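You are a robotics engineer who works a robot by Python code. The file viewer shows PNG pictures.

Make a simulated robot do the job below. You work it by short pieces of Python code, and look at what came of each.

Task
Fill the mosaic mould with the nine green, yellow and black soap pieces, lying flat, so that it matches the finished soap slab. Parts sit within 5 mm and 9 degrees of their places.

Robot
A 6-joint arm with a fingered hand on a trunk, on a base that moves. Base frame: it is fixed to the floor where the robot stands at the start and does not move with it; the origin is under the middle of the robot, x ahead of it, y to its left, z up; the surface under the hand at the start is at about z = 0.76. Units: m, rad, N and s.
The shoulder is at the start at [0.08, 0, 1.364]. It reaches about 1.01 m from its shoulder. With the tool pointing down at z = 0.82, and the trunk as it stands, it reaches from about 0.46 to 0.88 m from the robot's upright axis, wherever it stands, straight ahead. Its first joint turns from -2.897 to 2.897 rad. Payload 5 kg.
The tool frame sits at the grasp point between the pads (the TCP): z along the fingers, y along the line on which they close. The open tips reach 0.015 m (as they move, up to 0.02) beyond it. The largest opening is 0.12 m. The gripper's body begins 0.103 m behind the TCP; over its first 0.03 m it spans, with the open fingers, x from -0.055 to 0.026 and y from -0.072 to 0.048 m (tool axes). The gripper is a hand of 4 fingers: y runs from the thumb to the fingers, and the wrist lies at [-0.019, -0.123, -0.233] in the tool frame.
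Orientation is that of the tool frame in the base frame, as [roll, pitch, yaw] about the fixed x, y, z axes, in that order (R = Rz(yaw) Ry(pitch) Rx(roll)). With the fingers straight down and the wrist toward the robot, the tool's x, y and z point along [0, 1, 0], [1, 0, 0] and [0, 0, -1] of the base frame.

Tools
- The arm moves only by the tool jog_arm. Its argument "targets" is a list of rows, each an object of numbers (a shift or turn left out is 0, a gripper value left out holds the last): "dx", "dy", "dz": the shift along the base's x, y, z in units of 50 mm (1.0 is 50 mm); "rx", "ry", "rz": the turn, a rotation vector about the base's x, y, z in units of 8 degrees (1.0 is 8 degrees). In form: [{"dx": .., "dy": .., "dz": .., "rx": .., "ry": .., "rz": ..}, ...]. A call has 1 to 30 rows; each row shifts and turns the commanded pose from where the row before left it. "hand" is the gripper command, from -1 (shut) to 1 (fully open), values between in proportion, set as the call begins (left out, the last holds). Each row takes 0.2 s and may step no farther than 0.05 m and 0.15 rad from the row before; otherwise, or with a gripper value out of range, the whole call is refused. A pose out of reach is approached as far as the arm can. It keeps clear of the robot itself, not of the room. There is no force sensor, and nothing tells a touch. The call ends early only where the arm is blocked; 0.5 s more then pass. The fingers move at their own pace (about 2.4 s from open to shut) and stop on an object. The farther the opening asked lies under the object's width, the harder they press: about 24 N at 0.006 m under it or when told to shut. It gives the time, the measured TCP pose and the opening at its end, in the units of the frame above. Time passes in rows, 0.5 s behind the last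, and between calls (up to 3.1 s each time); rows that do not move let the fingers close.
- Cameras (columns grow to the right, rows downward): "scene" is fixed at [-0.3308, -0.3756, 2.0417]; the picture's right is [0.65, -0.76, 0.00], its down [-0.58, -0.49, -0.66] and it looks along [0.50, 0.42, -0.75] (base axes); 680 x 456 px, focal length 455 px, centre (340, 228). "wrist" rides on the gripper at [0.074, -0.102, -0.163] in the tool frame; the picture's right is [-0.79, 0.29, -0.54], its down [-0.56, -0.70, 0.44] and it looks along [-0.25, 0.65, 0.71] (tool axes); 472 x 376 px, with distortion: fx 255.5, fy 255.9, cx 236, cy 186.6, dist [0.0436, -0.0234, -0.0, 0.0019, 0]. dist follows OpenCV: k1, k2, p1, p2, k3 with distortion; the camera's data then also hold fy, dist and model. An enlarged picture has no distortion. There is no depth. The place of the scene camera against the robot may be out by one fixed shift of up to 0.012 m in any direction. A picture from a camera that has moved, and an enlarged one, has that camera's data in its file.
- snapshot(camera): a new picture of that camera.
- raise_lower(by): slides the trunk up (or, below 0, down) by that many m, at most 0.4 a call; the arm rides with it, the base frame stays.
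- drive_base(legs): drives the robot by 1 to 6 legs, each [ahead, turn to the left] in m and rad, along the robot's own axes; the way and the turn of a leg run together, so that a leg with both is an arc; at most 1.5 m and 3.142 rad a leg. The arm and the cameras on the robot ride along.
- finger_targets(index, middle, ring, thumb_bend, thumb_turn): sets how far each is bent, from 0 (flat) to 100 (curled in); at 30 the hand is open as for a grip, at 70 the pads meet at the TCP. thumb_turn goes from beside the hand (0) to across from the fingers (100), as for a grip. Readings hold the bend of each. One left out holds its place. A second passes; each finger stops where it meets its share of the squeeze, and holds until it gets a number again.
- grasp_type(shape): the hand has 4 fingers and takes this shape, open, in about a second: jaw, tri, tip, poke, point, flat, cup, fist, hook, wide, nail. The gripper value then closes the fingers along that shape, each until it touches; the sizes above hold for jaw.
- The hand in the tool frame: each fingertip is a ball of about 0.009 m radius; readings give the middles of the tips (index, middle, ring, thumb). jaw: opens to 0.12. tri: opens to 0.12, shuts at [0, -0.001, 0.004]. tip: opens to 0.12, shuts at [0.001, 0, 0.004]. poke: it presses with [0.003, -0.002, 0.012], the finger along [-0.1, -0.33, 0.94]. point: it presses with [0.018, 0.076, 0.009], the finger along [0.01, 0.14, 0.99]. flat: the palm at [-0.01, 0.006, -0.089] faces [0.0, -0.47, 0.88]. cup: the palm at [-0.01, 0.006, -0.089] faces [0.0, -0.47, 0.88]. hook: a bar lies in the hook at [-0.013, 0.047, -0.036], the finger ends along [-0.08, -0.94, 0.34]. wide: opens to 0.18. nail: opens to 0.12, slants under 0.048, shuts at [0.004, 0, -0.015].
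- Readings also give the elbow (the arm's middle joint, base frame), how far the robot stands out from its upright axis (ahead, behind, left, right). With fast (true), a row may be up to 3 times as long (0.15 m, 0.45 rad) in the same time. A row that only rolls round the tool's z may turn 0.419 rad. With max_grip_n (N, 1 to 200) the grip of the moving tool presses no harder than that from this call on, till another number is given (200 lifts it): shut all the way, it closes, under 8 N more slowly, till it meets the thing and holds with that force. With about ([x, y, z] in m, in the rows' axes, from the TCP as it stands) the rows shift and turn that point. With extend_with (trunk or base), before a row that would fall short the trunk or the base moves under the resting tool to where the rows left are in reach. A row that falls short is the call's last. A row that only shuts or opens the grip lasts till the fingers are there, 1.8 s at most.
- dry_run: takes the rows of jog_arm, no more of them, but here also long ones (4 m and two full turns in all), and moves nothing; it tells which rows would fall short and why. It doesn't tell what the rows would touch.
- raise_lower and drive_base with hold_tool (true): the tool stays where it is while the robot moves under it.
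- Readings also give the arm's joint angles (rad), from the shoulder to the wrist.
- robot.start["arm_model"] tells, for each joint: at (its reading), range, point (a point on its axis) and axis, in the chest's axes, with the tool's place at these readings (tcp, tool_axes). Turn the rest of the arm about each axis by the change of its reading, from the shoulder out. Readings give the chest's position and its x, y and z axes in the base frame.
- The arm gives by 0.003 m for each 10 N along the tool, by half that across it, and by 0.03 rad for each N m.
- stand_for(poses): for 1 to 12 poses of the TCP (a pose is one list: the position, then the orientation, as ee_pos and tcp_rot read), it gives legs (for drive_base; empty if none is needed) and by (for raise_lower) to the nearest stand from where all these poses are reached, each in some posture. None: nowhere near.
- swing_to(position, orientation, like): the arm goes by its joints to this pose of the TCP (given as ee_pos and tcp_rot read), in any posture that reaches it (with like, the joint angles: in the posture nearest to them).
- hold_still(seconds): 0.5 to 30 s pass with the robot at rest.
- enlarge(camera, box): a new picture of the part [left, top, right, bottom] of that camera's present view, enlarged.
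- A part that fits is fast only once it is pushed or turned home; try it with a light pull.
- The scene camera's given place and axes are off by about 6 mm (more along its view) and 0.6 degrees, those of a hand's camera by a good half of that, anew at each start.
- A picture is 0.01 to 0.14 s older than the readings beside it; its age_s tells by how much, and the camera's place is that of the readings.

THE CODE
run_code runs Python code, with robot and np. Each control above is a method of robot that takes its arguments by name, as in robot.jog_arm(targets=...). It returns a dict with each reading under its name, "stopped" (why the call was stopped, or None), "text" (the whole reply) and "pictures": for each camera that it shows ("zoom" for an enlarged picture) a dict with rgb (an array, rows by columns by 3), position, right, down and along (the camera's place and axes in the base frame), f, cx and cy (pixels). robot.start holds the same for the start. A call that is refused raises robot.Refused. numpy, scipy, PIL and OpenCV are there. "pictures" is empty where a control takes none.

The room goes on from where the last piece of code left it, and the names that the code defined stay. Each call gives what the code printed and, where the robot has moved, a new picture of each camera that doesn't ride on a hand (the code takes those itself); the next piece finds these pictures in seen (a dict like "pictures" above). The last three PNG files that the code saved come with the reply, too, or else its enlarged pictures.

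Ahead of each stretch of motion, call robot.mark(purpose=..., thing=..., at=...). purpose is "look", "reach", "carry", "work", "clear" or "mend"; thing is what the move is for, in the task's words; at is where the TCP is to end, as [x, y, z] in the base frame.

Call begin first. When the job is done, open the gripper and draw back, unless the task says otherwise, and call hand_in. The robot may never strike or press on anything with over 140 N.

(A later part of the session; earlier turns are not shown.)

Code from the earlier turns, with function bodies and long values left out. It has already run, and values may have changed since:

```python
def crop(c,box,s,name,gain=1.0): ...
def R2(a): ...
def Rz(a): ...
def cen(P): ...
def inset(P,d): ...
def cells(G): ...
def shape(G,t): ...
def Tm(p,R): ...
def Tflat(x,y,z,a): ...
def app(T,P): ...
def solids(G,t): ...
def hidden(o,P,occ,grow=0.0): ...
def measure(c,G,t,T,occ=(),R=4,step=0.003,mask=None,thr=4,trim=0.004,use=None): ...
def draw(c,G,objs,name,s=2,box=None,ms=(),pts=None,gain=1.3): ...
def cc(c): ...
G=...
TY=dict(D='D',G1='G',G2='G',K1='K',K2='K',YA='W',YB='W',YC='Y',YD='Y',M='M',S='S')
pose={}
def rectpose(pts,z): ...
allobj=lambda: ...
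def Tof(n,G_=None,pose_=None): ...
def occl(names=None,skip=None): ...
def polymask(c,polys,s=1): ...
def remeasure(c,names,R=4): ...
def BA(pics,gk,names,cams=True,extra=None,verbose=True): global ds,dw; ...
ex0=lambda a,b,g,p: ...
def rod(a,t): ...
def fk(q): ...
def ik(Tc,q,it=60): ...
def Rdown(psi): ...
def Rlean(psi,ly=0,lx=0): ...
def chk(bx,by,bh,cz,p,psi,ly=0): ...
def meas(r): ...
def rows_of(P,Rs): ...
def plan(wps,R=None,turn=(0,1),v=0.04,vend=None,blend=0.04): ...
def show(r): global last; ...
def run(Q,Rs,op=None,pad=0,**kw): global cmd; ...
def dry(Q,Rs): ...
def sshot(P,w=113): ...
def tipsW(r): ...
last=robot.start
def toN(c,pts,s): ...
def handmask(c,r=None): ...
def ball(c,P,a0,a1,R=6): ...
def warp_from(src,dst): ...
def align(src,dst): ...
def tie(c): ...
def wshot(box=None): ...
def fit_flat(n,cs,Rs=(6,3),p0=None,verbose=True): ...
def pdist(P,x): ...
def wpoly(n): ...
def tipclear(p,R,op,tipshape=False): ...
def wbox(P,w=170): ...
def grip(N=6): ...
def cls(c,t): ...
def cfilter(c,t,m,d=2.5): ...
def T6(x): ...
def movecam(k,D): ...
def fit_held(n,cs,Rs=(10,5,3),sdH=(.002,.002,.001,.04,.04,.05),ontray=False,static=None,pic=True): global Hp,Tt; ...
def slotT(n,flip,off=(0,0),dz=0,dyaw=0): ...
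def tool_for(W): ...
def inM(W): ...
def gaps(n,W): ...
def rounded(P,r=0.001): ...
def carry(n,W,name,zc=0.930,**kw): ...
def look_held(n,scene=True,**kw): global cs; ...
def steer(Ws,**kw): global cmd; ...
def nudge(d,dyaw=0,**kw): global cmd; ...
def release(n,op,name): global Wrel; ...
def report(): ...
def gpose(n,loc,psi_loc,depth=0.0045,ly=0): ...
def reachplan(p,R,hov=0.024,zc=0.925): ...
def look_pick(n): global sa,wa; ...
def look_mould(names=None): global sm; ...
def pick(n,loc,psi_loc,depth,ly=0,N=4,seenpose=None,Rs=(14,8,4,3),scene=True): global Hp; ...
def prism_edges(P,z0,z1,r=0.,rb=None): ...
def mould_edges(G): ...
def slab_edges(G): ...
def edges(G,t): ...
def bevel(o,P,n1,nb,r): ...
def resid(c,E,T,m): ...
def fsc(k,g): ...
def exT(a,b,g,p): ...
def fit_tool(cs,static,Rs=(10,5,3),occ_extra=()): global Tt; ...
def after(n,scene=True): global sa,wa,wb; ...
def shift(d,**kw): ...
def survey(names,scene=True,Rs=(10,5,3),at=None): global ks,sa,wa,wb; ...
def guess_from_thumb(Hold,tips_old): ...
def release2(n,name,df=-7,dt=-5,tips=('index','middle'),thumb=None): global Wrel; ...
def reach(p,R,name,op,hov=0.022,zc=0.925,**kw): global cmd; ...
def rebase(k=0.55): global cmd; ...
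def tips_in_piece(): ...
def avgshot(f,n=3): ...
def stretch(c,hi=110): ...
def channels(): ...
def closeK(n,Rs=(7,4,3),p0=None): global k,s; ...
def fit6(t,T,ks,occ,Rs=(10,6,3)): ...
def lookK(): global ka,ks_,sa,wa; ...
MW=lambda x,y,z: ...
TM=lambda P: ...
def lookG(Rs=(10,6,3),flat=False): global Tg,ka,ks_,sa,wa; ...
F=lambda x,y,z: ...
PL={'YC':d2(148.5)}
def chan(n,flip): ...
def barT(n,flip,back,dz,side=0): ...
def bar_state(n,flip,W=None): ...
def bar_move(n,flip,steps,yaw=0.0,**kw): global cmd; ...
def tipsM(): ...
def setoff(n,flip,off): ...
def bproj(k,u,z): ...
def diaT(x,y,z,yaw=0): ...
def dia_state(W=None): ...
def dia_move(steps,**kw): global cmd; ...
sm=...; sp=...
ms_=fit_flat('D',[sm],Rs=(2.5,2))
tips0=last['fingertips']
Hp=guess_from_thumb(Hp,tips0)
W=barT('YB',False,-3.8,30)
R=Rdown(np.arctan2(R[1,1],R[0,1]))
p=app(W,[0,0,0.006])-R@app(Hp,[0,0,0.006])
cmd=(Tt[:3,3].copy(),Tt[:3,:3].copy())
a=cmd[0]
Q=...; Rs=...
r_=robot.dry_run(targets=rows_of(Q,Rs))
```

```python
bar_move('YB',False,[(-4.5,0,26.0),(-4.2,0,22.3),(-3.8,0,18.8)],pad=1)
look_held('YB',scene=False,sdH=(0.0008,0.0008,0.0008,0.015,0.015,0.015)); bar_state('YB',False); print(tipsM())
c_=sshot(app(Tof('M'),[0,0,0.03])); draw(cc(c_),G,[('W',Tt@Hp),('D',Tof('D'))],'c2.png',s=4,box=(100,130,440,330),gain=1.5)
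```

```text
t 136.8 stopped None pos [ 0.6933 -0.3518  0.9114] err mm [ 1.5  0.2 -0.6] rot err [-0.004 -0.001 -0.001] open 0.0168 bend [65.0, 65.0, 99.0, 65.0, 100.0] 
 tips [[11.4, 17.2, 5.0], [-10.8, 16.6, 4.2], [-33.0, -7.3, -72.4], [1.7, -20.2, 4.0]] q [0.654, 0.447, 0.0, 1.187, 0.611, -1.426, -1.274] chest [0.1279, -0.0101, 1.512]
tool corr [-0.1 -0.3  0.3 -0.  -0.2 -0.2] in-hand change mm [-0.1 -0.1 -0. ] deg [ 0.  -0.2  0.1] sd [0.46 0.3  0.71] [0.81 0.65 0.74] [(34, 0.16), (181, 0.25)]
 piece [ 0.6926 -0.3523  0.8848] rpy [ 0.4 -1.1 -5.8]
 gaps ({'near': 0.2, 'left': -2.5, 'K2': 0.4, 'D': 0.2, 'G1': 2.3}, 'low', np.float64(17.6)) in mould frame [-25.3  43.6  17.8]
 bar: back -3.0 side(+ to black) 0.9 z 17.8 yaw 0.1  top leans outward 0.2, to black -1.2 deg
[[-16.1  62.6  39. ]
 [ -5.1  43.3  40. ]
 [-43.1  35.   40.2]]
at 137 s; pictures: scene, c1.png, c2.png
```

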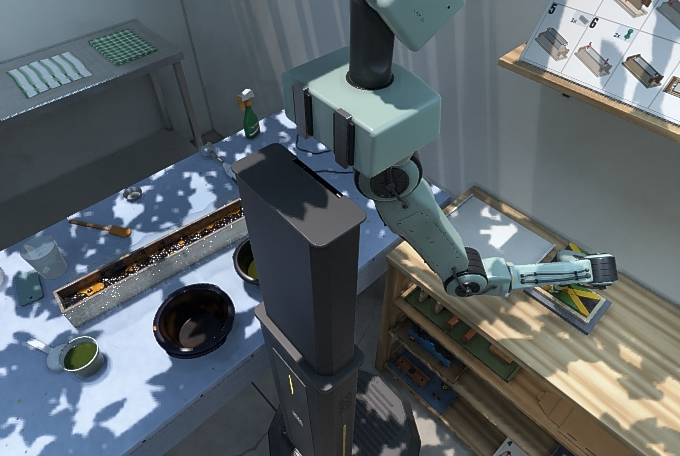

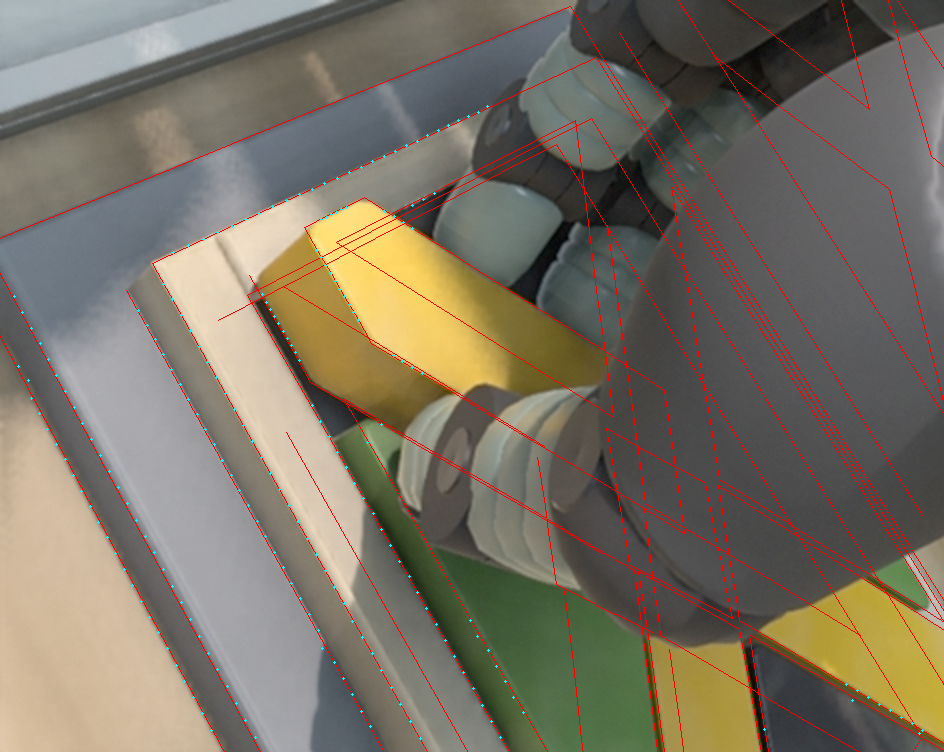

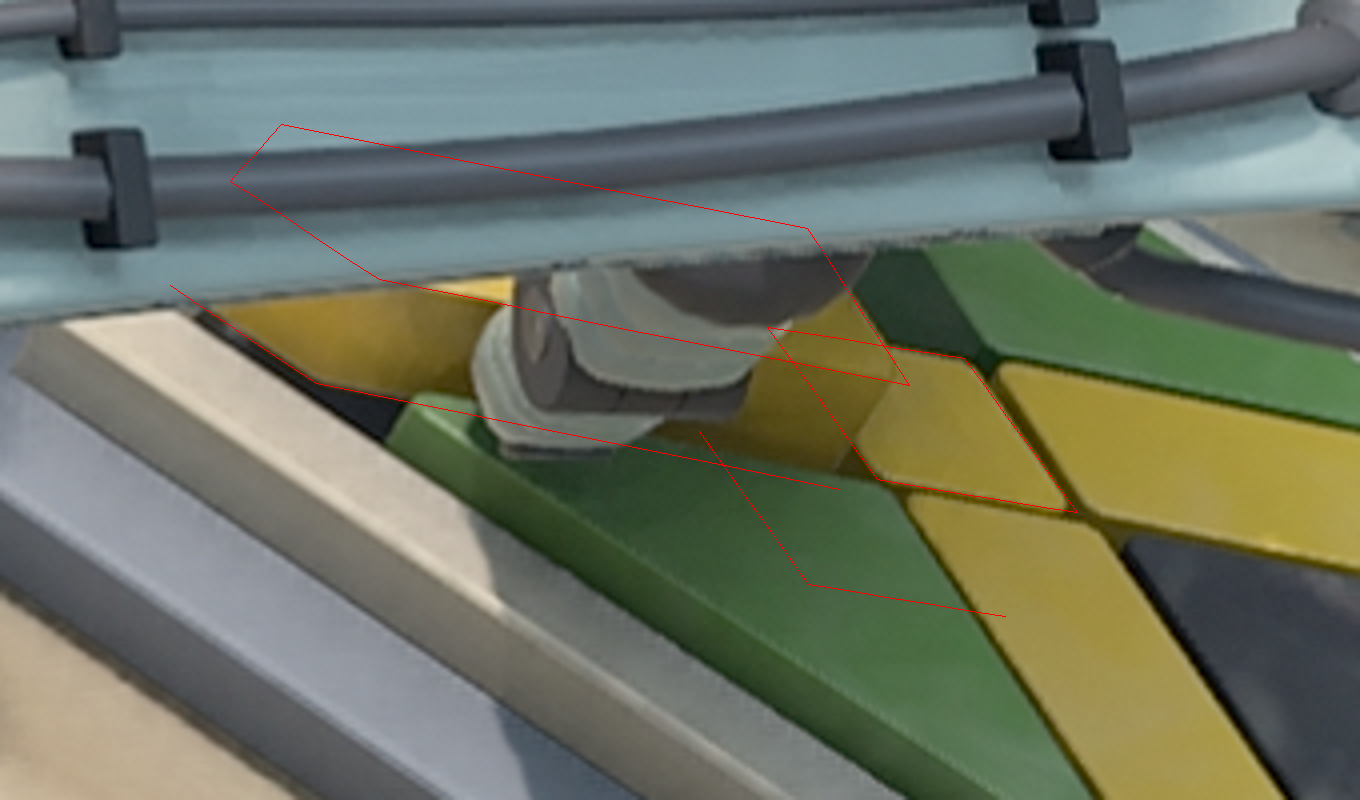

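```python
bar_move('YB',False,[(-1.0,0,17.2),(1.3,-0.3,16.8),(0.7,-0.3,16.5)],pad=1)
c_=sshot(app(Tof('M'),[0,0,0.03])); setoff('D',True,(0.3,-0.6))
look_held('YB',scene=False,sdH=(0.0008,0.0008,0.0008,0.015,0.015,0.015),static=['M','G1','G2','K1','K2','YC','S']); bar_state('YB',False); print(tipsM())
draw(cc(c_),G,[('W',Tt@Hp),('D',Tof('D')),('W',Tof('YA'))],'c2.png',s=3,box=(100,130,560,370),gain=1.5)
```

```text
t 137.6 stopped None pos [ 0.6921 -0.3562  0.9119] err mm [-1.4 -0.3  2.2] rot err [0.    0.    0.001] open 0.0168 bend [65.0, 65.0, 99.0, 65.0, 100.0] 
 tips [[11.4, 17.2, 5.0], [-10.8, 16.6, 4.2], [-33.0, -7.3, -72.4], [1.7, -20.2, 4.0]] q [0.66, 0.457, 0.0, 1.171, 0.613, -1.424, -1.281] chest [0.1278, -0.01, 1.512]
tool corr [-0.7  0.2  0.3 -0.  -0.1 -0.1] in-hand change mm [0.  0.  0.1] deg [ 0.  -0.1  0.1] sd [0.45 0.29 0.7 ] [0.81 0.65 0.72] [(35, 0.19), (192, 0.39)]
 piece [ 0.6922 -0.357   0.8854] rpy [ 0.5 -1.2 -5.7]
 gaps ({'near': 0.2, 'left': 2.2, 'K2': 2.8, 'D': 1.1, 'G1': -0.1, 'YC': 2.2}, 'low', np.float64(18.2)) in mould frame [-25.2  38.9  18.5]
 bar: back 1.0 side(+ to black) -1.5 z 18.5 yaw 0.1  top leans outward 0.2, to black -1.3 deg
[[-16.1  57.9  39.6]
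 [ -5.1  38.6  40.5]
 [-43.1  30.2  40.7]]
at 138 s; pictures: scene, c1.png, c2.png
```

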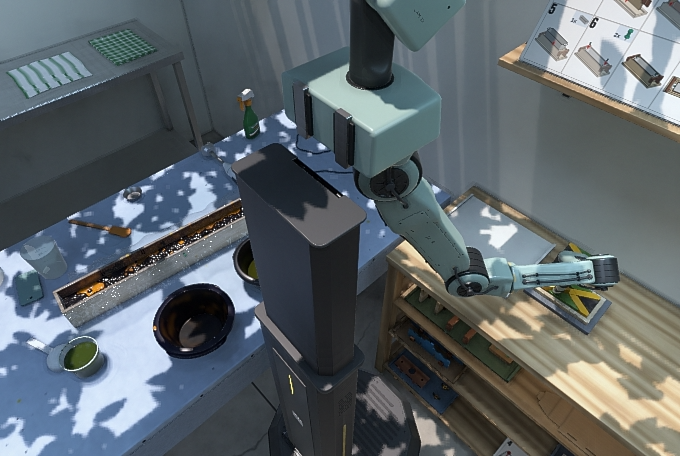

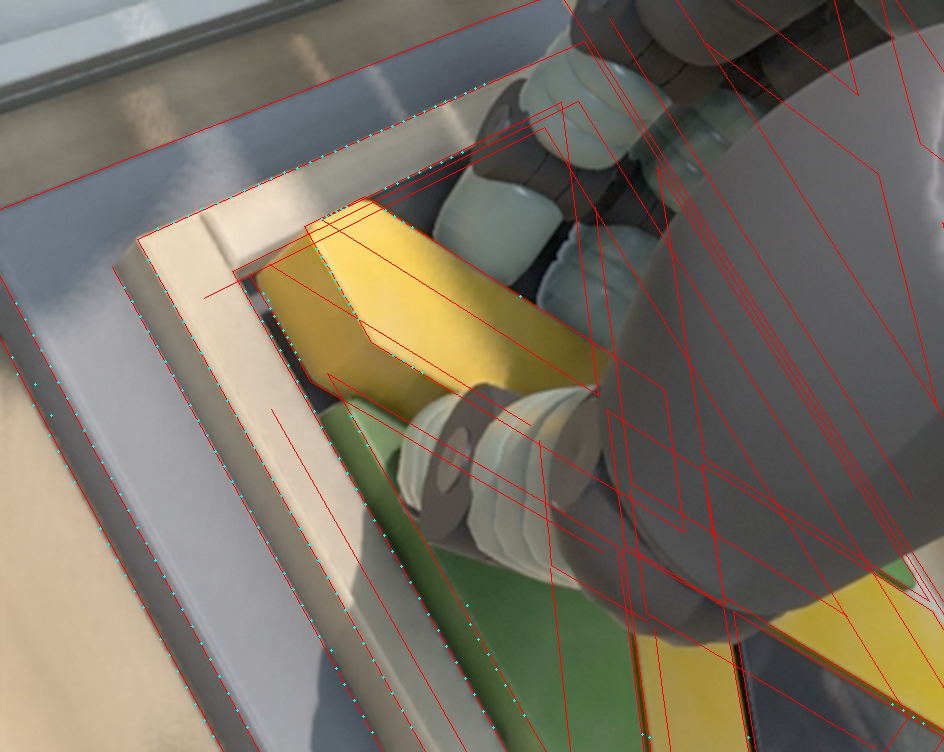

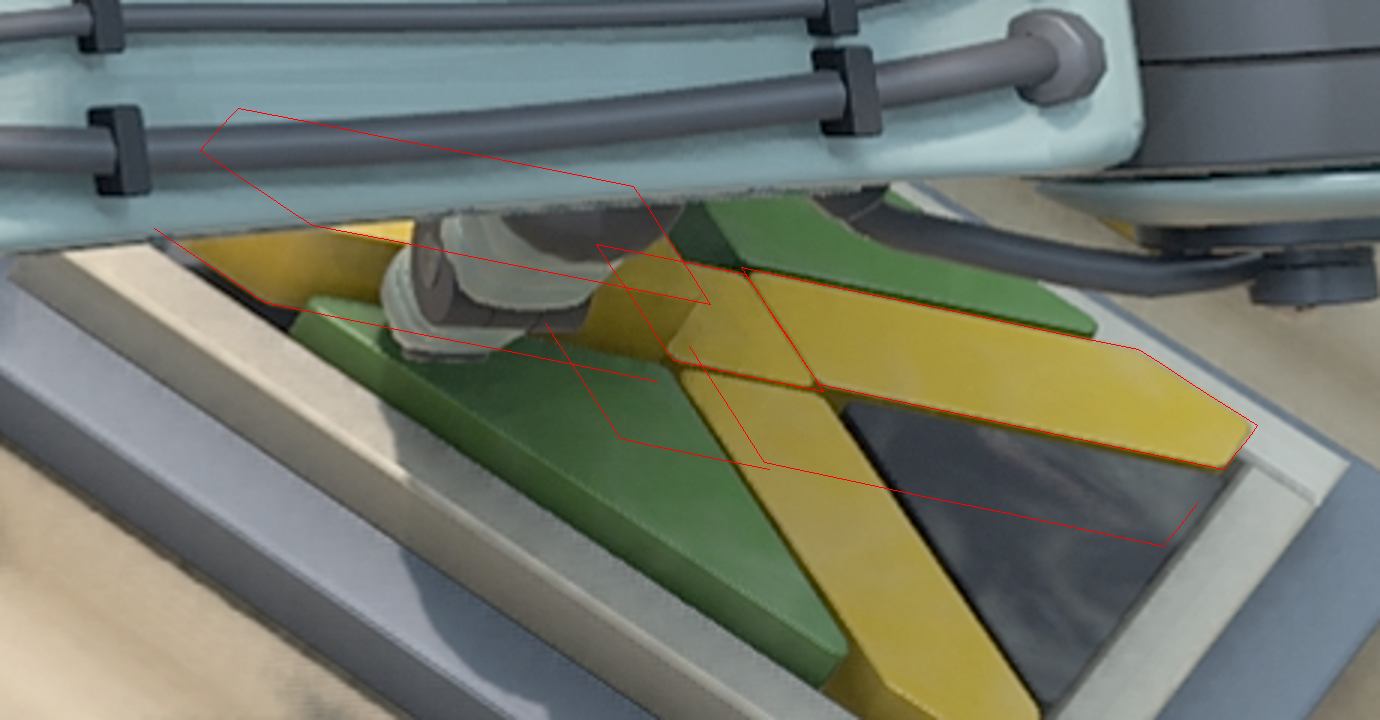

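```python
nudge((0.8,0.6,-1.8),pad=1)
c_=sshot(app(Tof('M'),[0,0,0.03]))
look_held('YB',scene=False,sdH=(0.0006,0.0006,0.0006,0.012,0.012,0.012),static=['M','G1','G2','K1','K2','YC','S']); bar_state('YB',False); print(tipsM())
draw(cc(c_),G,[('W',Tt@Hp),('D',Tof('D')),('W',Tof('YA'))],'c2.png',s=3,box=(100,130,560,370),gain=1.5)
```

```text
t 138.3 stopped None pos [ 0.6925 -0.3538  0.9094] err mm [-0.9  2.4 -0.4] rot err [ 0.  0. -0.] open 0.0168 bend [65.0, 65.0, 99.0, 65.0, 100.0] 
 tips [[11.4, 17.2, 5.0], [-10.8, 16.6, 4.2], [-33.0, -7.3, -72.4], [1.7, -20.2, 4.0]] q [0.658, 0.457, 0.0, 1.166, 0.613, -1.419, -1.283] chest [0.1278, -0.0101, 1.512]
tool corr [-0.7  1.  -0.2 -0.1 -0.3 -0.3] in-hand change mm [-0.  0.  0.] deg [ 0. -0. -0.] sd [0.36 0.27 0.54] [0.66 0.56 0.6 ] [(34, 0.15), (151, 0.37)]
 piece [ 0.6933 -0.3543  0.8834] rpy [ 0.5 -1.3 -5.7]
 gaps ({'near': 1.1, 'left': -0.6, 'K2': 0.6, 'D': 1.9, 'G1': 2.1, 'YC': 5.1}, 'low', np.float64(16.1)) in mould frame [-24.4  41.8  16.4]
 bar: back -1.0 side(+ to black) 0.7 z 16.4 yaw 0.1  top leans outward 0.2, to black -1.3 deg
[[-15.2  60.7  37.5]
 [ -4.3  41.4  38.4]
 [-42.2  33.   38.6]]
at 138 s; pictures: scene, c1.png, c2.png
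```

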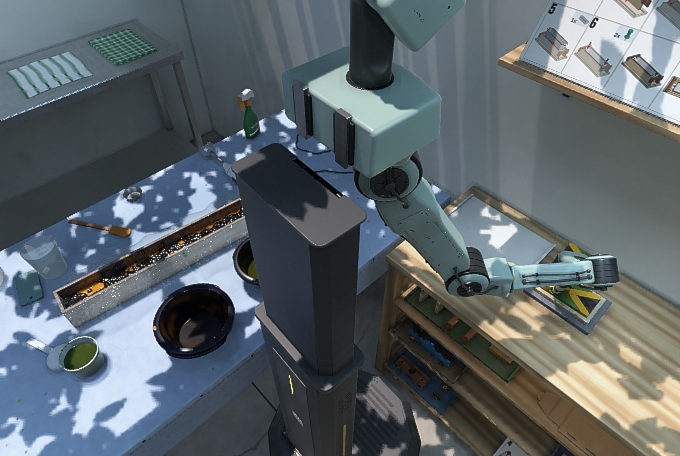

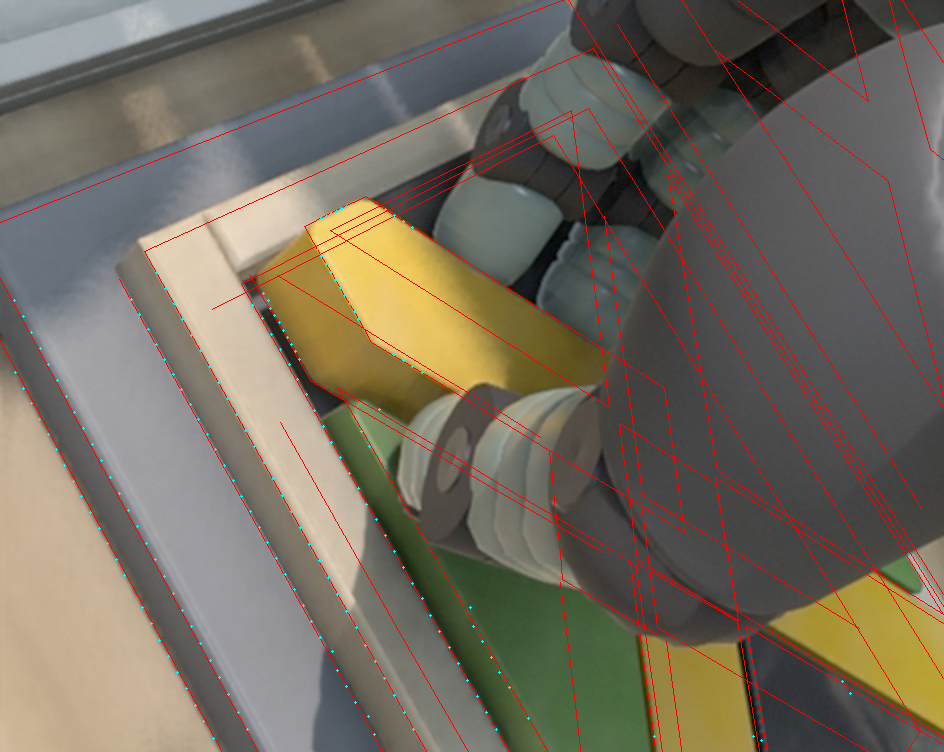

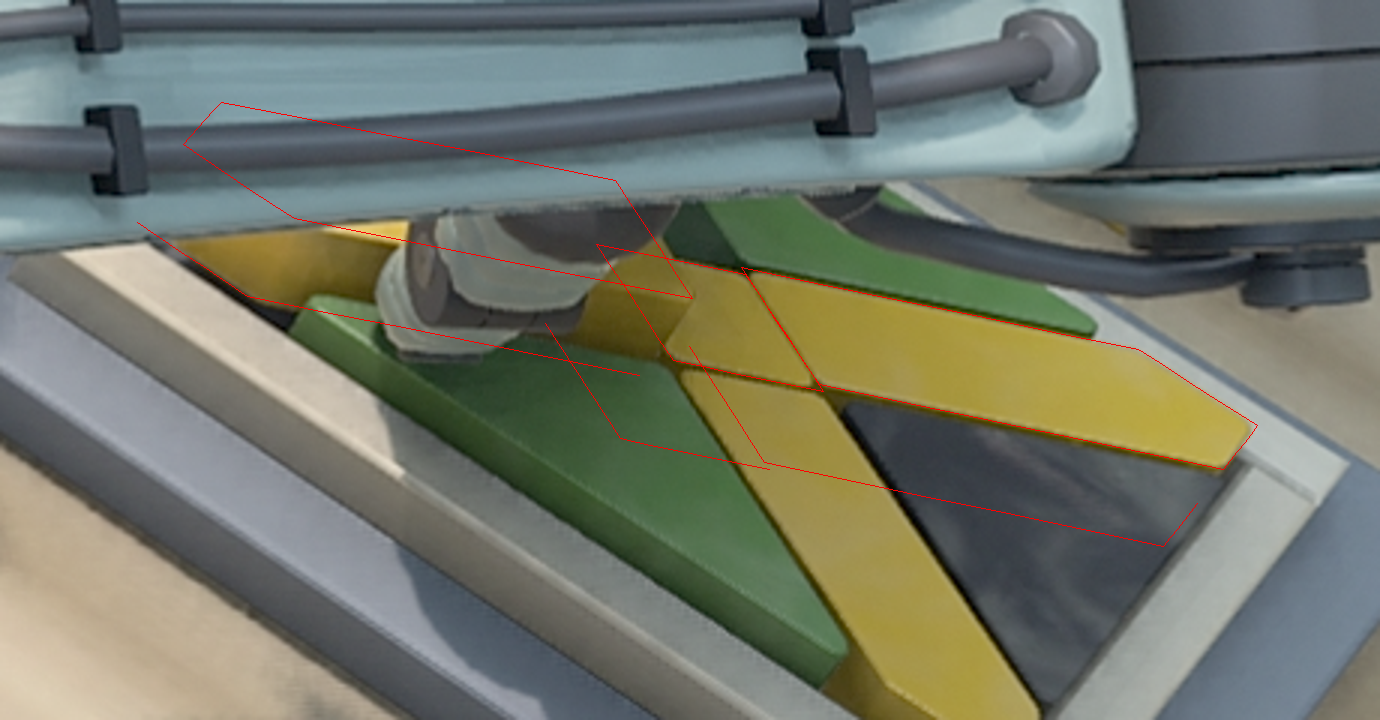

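```python
look_held('YB',scene=False,Rs=(16,12,8,5,3),sdH=(0.0006,0.0006,0.0006,0.012,0.012,0.012),static=['M','G1','G2','K1','K2','YC','S']); bar_state('YB',False); print(tipsM())
draw(cc(c_),G,[('W',Tt@Hp),('D',Tof('D')),('W',Tof('YA'))],'c2.png',s=3,box=(100,130,560,370),gain=1.5)
```

```text
tool corr [-2.4  0.1  0.1  0.1 -0.5 -0.1] in-hand change mm [-0. -0.  0.] deg [ 0. -0.  0.] sd [0.36 0.27 0.54] [0.66 0.56 0.6 ] [(34, 0.17), (191, 0.32)]
 piece [ 0.6932 -0.3562  0.8832] rpy [ 0.5 -1.3 -5.7]
 gaps ({'near': 1.2, 'left': 1.3, 'K2': 1.5, 'D': 0.8, 'G1': 1.2, 'YC': 3.1}, 'low', np.float64(15.9)) in mould frame [-24.3  39.8  16.2]
 bar: back 0.7 side(+ to black) -0.2 z 16.2 yaw 0.1  top leans outward 0.2, to black -1.4 deg
[[-15.1  58.7  37.2]
 [ -4.1  39.4  38.2]
 [-42.1  31.1  38.4]]
at 138 s; pictures: c1.png, c2.png
```

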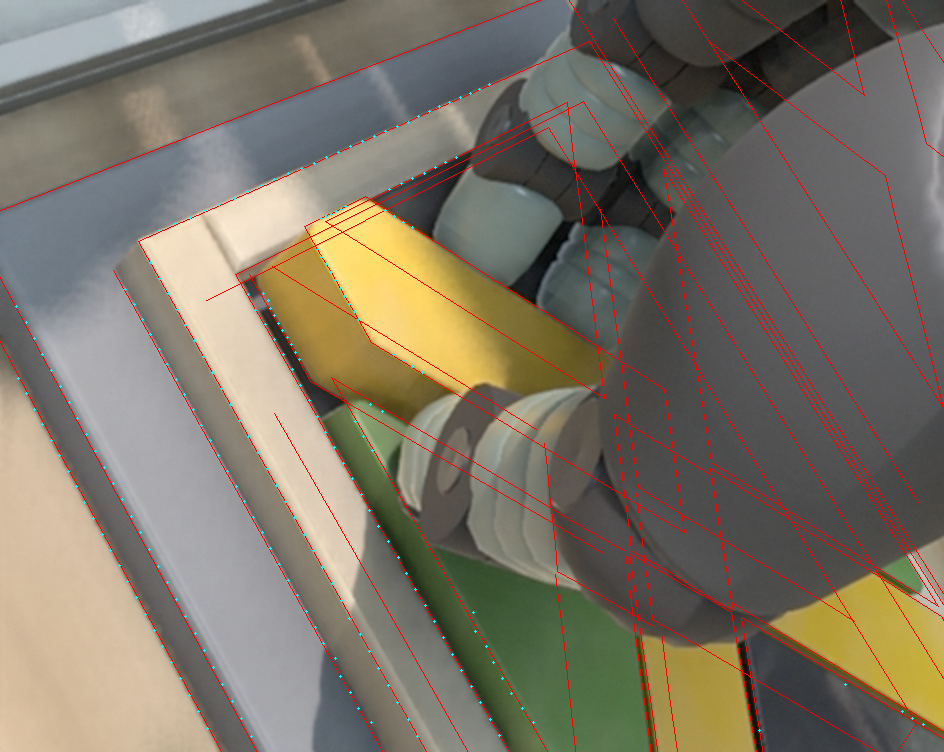

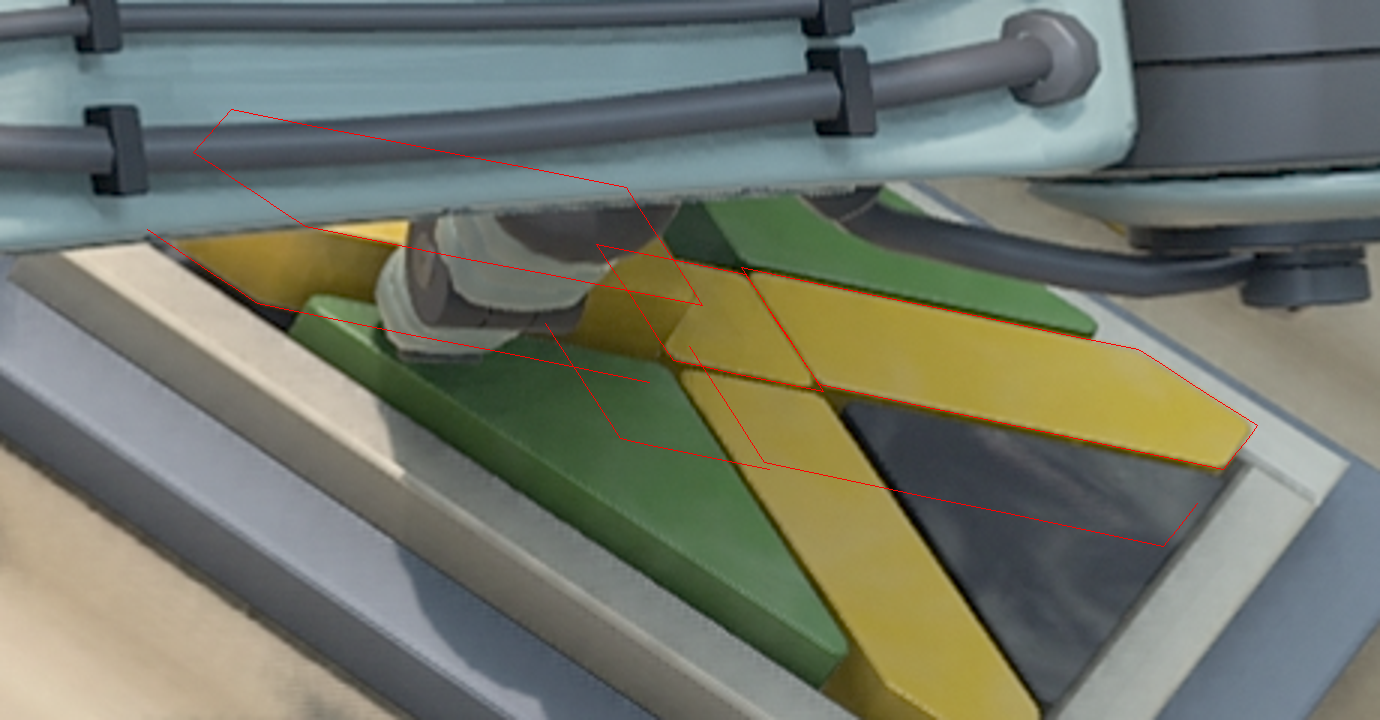

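```python
Wb=Tt@Hp
release('YB',0.031,'yellow soap piece'); pose['YB']=np.r_[Wb[:2,3],np.arctan2(Wb[1,0],Wb[0,0])]
survey(['YB','D'],scene=True,Rs=(4,3)) if False else None
wa=wshot(wbox(app(Tof('YB'),[0,0,0.02]),230)); wb=wshot([0,60,330,323]); ks=fit_tool([wa,wb],['M','G1','G2','K1','K2','YC','S'],Rs=(14,10,5,3))
draw(ks[0],G,[('W',Tof('YB')),('M',Tof('M'))],'c1.png',s=2,gain=1.5)
c_=sshot(app(Tof('M'),[0,0,0.03])); draw(cc(c_),G,[('W',Tof('YB'))],'c2.png',s=3,box=(100,130,560,370),gain=1.5)
```

```text
t 139.8 stopped None pos [ 0.6925 -0.3539  0.9095] err mm [-0.9  2.3 -0.3] rot err [ 0.  0. -0.] open 0.0291 bend [59.0, 60.0, 95.0, 61.0, 100.0] 
 tips [[11.8, 23.9, 5.8], [-10.3, 25.0, 5.4], [-32.7, -8.1, -65.0], [0.7, -26.1, 4.1]] q [0.658, 0.457, 0.0, 1.166, 0.613, -1.419, -1.283] chest [0.1277, -0.0101, 1.512]
tool [ 0.6936 -0.3561  0.9092] corr [-2.5  0.1  0.4  0.1 -0.3 -0.2] 475 0.15
at 140 s; pictures: scene, c1.png, c2.png
```

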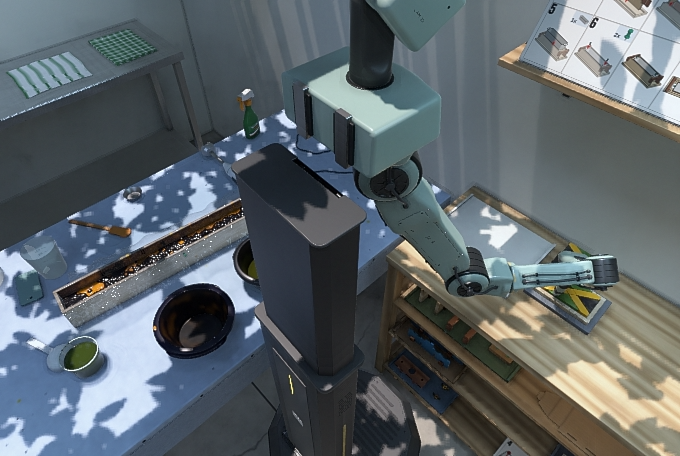

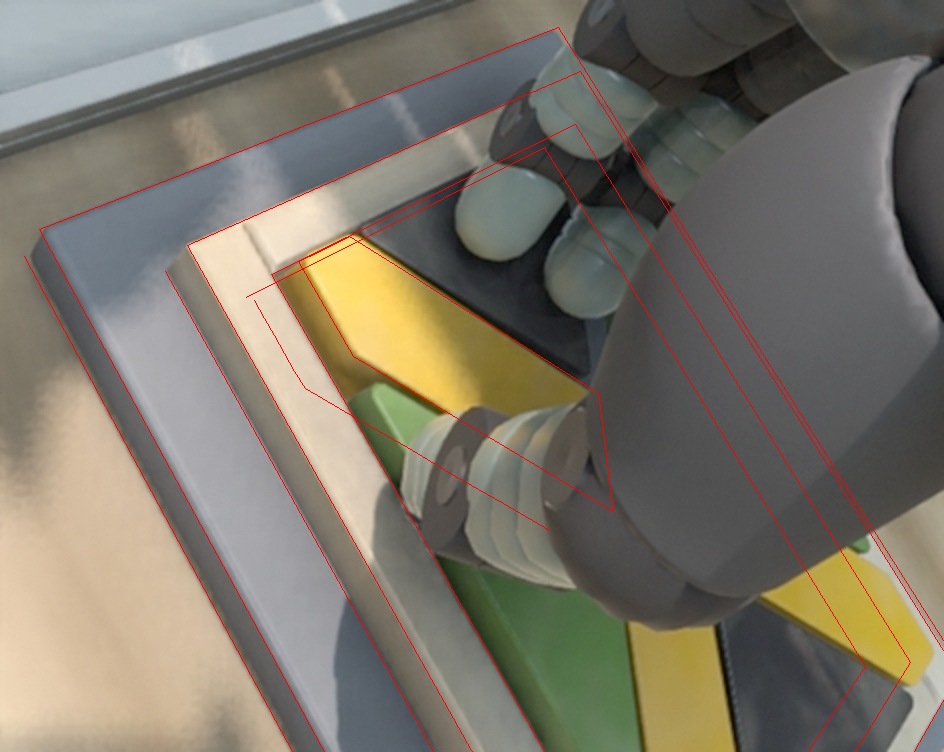

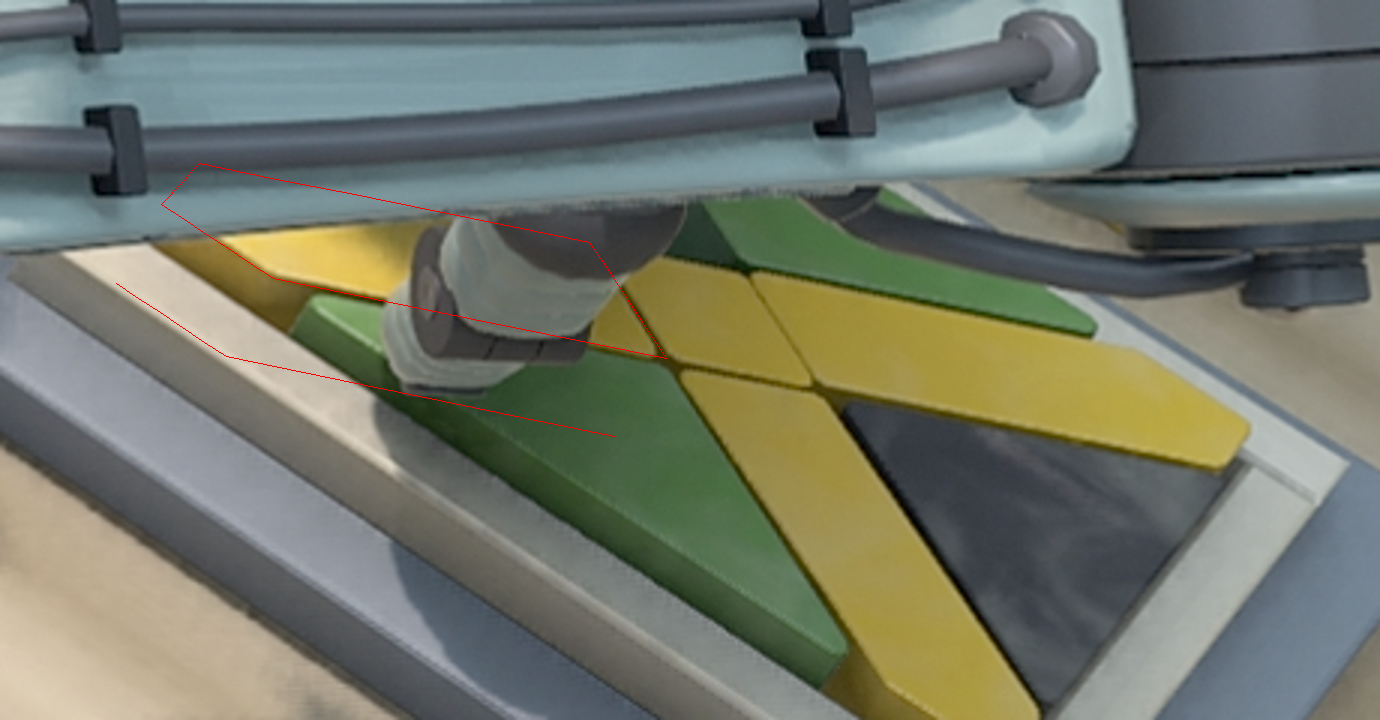

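```python
pY,RY=gpose('YD',(0,0),PL['YD'],depth=0.003)
cmd=(Tt[:3,3].copy(),Tt[:3,:3].copy()); a=cmd[0]
Q,Rs=plan([np.r_[a[:2],0.934],np.r_[pY[:2],0.924],pY+[0,0,0.024]],RY,turn=(0.12,0.92),blend=0.02,vend=0.008)
r_=robot.dry_run(targets=rows_of(Q,Rs)); print(len(Q),r_['text'][:300])
if 'every row is in reach' in r_['text']:
    robot.mark(purpose='reach',thing='yellow soap piece',at=pY.tolist()); run(Q,Rs,op=0.037); sp=look_pick('YD')
    sm=sshot(app(Tof('M'),[0,0,0.01])); draw(cc(sm),G,[(TY[n],Tof(n)) for n in ['D','K2','G2','YB']],'c3.png',s=3,box=(120,60,580,400),gain=1.5)
```

```text
10 every row is in reach
fingertips at the last pose, as now bent (base frame): [[0.65, -0.17, 0.901], [0.672, -0.174, 0.901], [0.687, -0.211, 0.971], [0.651, -0.221, 0.902]]
t 142.3 stopped None pos [ 0.6572 -0.1967  0.9053] err mm [ 0.7 -0.3 -1.1] rot err [0.003 0.001 0.001] open 0.0333 bend [57.0, 58.0, 95.0, 59.0, 100.0] 
 tips [[12.6, 26.5, 5.2], [-11.3, 28.2, 5.0], [-32.7, -8.1, -65.0], [0.4, -27.6, 3.8]] q [0.445, 0.394, 0.0, 1.251, 0.625, -1.859, -1.833] chest [0.1279, -0.0103, 1.512]
YD [ 0.6571 -0.1965] 109.08 [52] med 0.18
 seen by wrist, off [0.8 0.6] 0.1
at 142 s; pictures: scene, c1.png, c2.png, c3.png
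```

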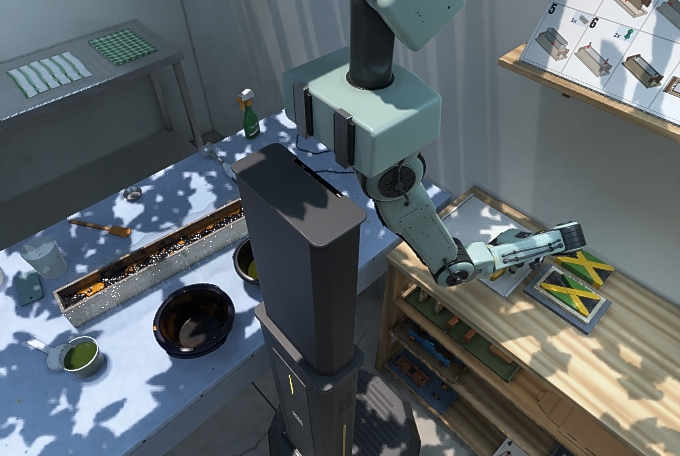

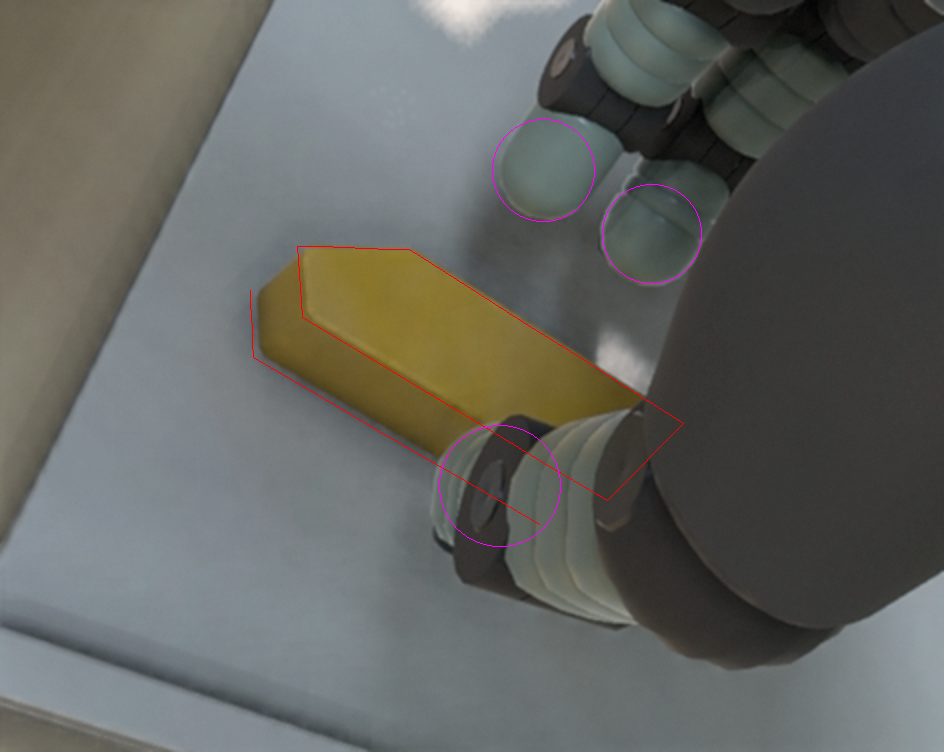

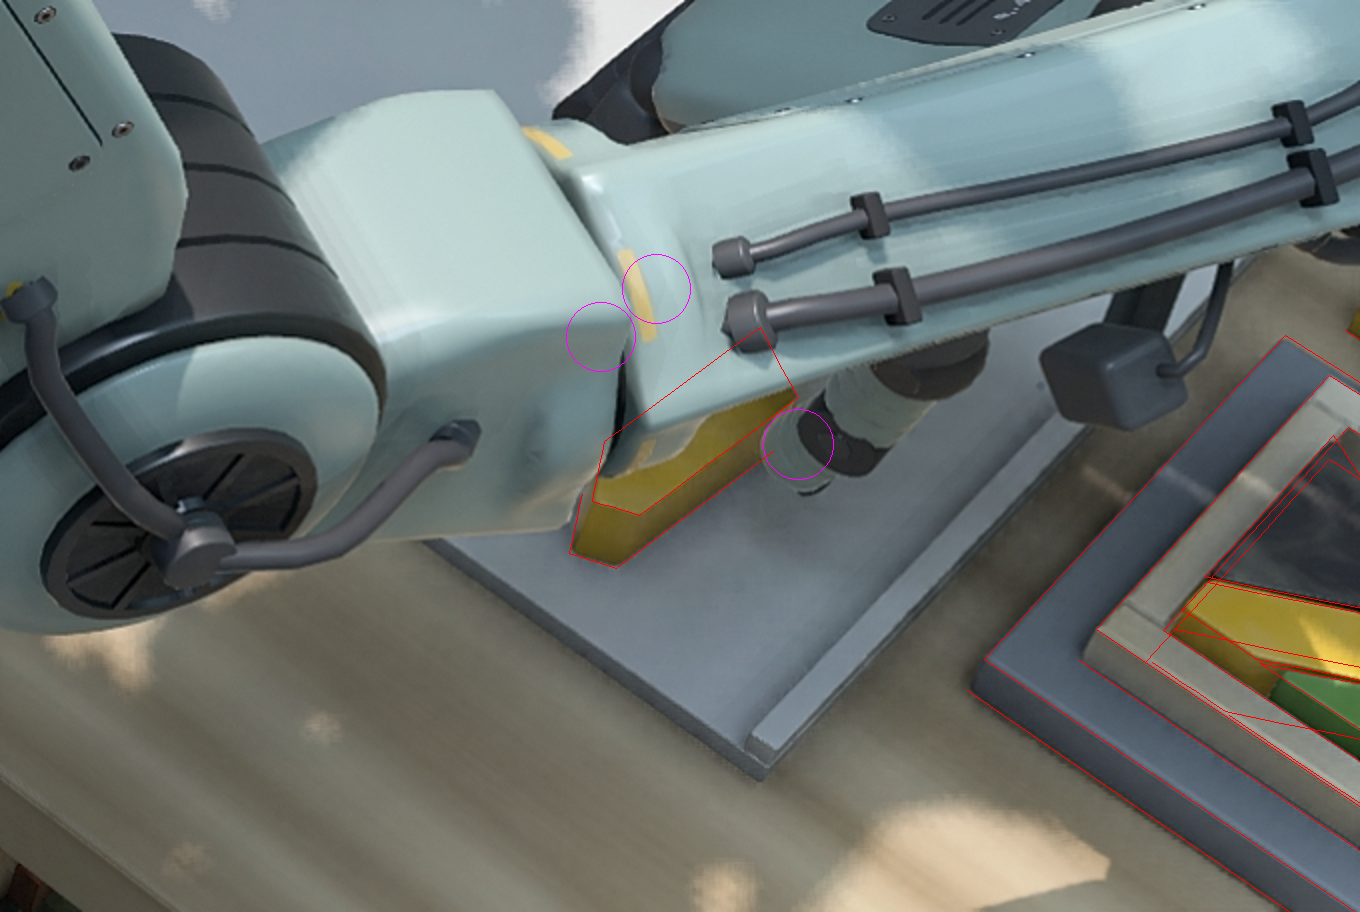

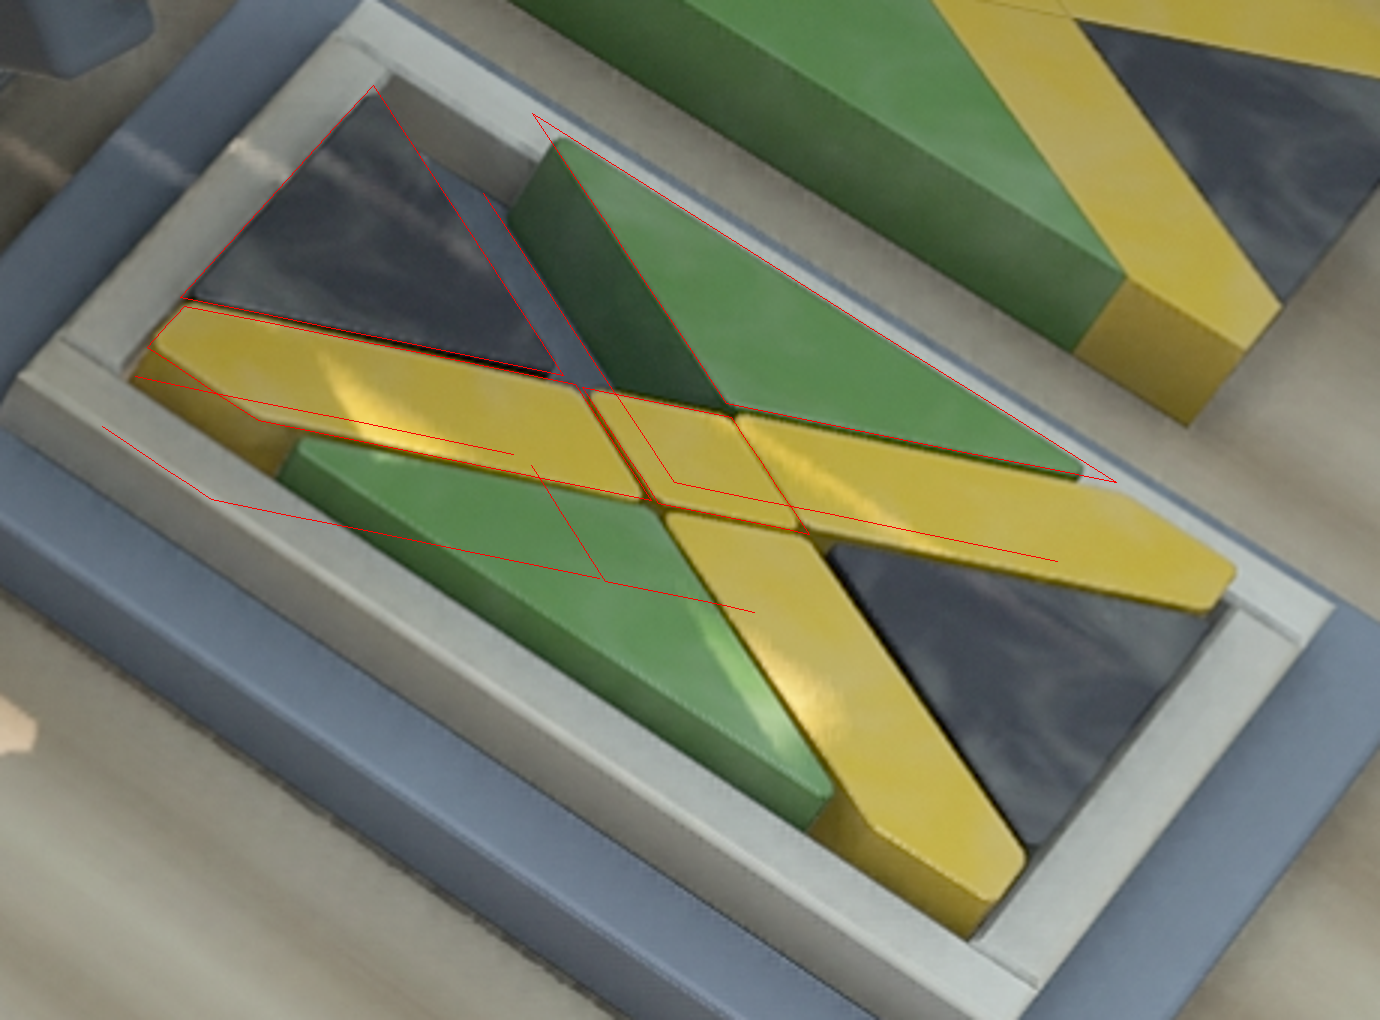

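```python
for n in ('D','YB'): fit_flat(n,[sm],Rs=(2,1.5))
report()
pick('YD',(0,0),PL['YD'],depth=0.0031,N=3,seenpose=sp,Rs=(14,10,6,3),scene=False); tips_in_piece()
```

```text
D [ 0.7138 -0.3984] 172.99 [28] med 0.12
YB [ 0.6936 -0.356 ] -7.1 [57] med 0.2
G1 off mm [ 0. -0.] turn 0.1 {'near': 0.7, 'YB': 0.7, 'D': 2.0, 'YC': 1.1}
G2 off mm [1.2 1.2] turn 0.0 {'far': -0.4, 'D': 2.4, 'YA': 1.3}
K1 off mm [ 1.1 -0.6] turn 0.0 {'right': 0.1, 'D': 4.4, 'YA': 1.2, 'YC': 1.1}
K2 off mm [0.3 0.8] turn -0.0 {'left': -0.1, 'YB': 0.4, 'D': 4.6}
YA off mm [0.4 1.4] turn -0.3 {'far': 0.5, 'right': 2.0, 'K1': 1.2, 'D': 0.2, 'YC': 1.7, 'G2': 1.3}
YB off mm [ 0.9 -0.3] turn -1.2 {'near': 2.0, 'left': 0.6, 'K2': 0.4, 'D': 0.9, 'G1': 0.7, 'YC': 3.1}
YC off mm [ 0.8 -0. ] turn 0.9 {'near': 1.8, 'right': 0.4, 'YB': 3.1, 'K1': 1.1, 'D': 0.5, 'YA': 1.7, 'G1': 1.1}
D off mm [0.5 0. ] turn -1.1 {'K2': 4.6, 'YB': 0.9, 'K1': 4.4, 'YA': 0.2, 'G1': 2.0, 'YC': 0.5, 'G2': 2.4}
t 143.3 stopped None pos [ 0.6566 -0.1955  0.8822] err mm [-0.7  0.2 -0.1] rot err [ 0.003  0.001 -0.003] open 0.0333 bend [57.0, 58.0, 95.0, 59.0, 100.0] 
 tips [[12.6, 26.5, 5.2], [-11.3, 28.2, 5.0], [-32.7, -8.1, -65.0], [0.4, -27.6, 3.8]] q [0.442, 0.396, 0.0, 1.18, 0.616, -1.799, -1.869] chest [0.1278, -0.0102, 1.512]
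t 144.8 stopped None pos [ 0.6564 -0.1954  0.8823] err mm [-0.9  0.3 -0. ] rot err [ 0.003  0.001 -0.003] open 0.0165 bend [63.0, 63.0, 98.0, 65.0, 100.0] 
 tips [[11.3, 18.0, 4.8], [-10.7, 19.2, 4.6], [-33.0, -7.8, -69.9], [0.2, -17.7, 3.3]] q [0.442, 0.394, 0.0, 1.182, 0.616, -1.799, -1.869] chest [0.1277, -0.01, 1.512]
tool corr [-0. -0.  0.  0. -0. -0.] in-hand change mm [ 2.8 -1.5  0.3] deg [ 0.1  0.9 -0.2] sd [0.46 0.4  0.68] [1.   1.06 1.17] [(45, 0.13), (0, 0)]
 piece [ 0.6573 -0.1951  0.858 ] rpy [  0.1   0.9 108.9]
 gaps ({'near': -69.7, 'left': -134.0}, 'low', np.float64(-9.2)) in mould frame [-76.5 196.4  -8.9]
tips on piece [[21.0, 1.3, 19.8], [10.5, -18.1, 19.9], [-15.3, 10.4, 20.6]]
at 145 s; pictures: scene, c1.png
```

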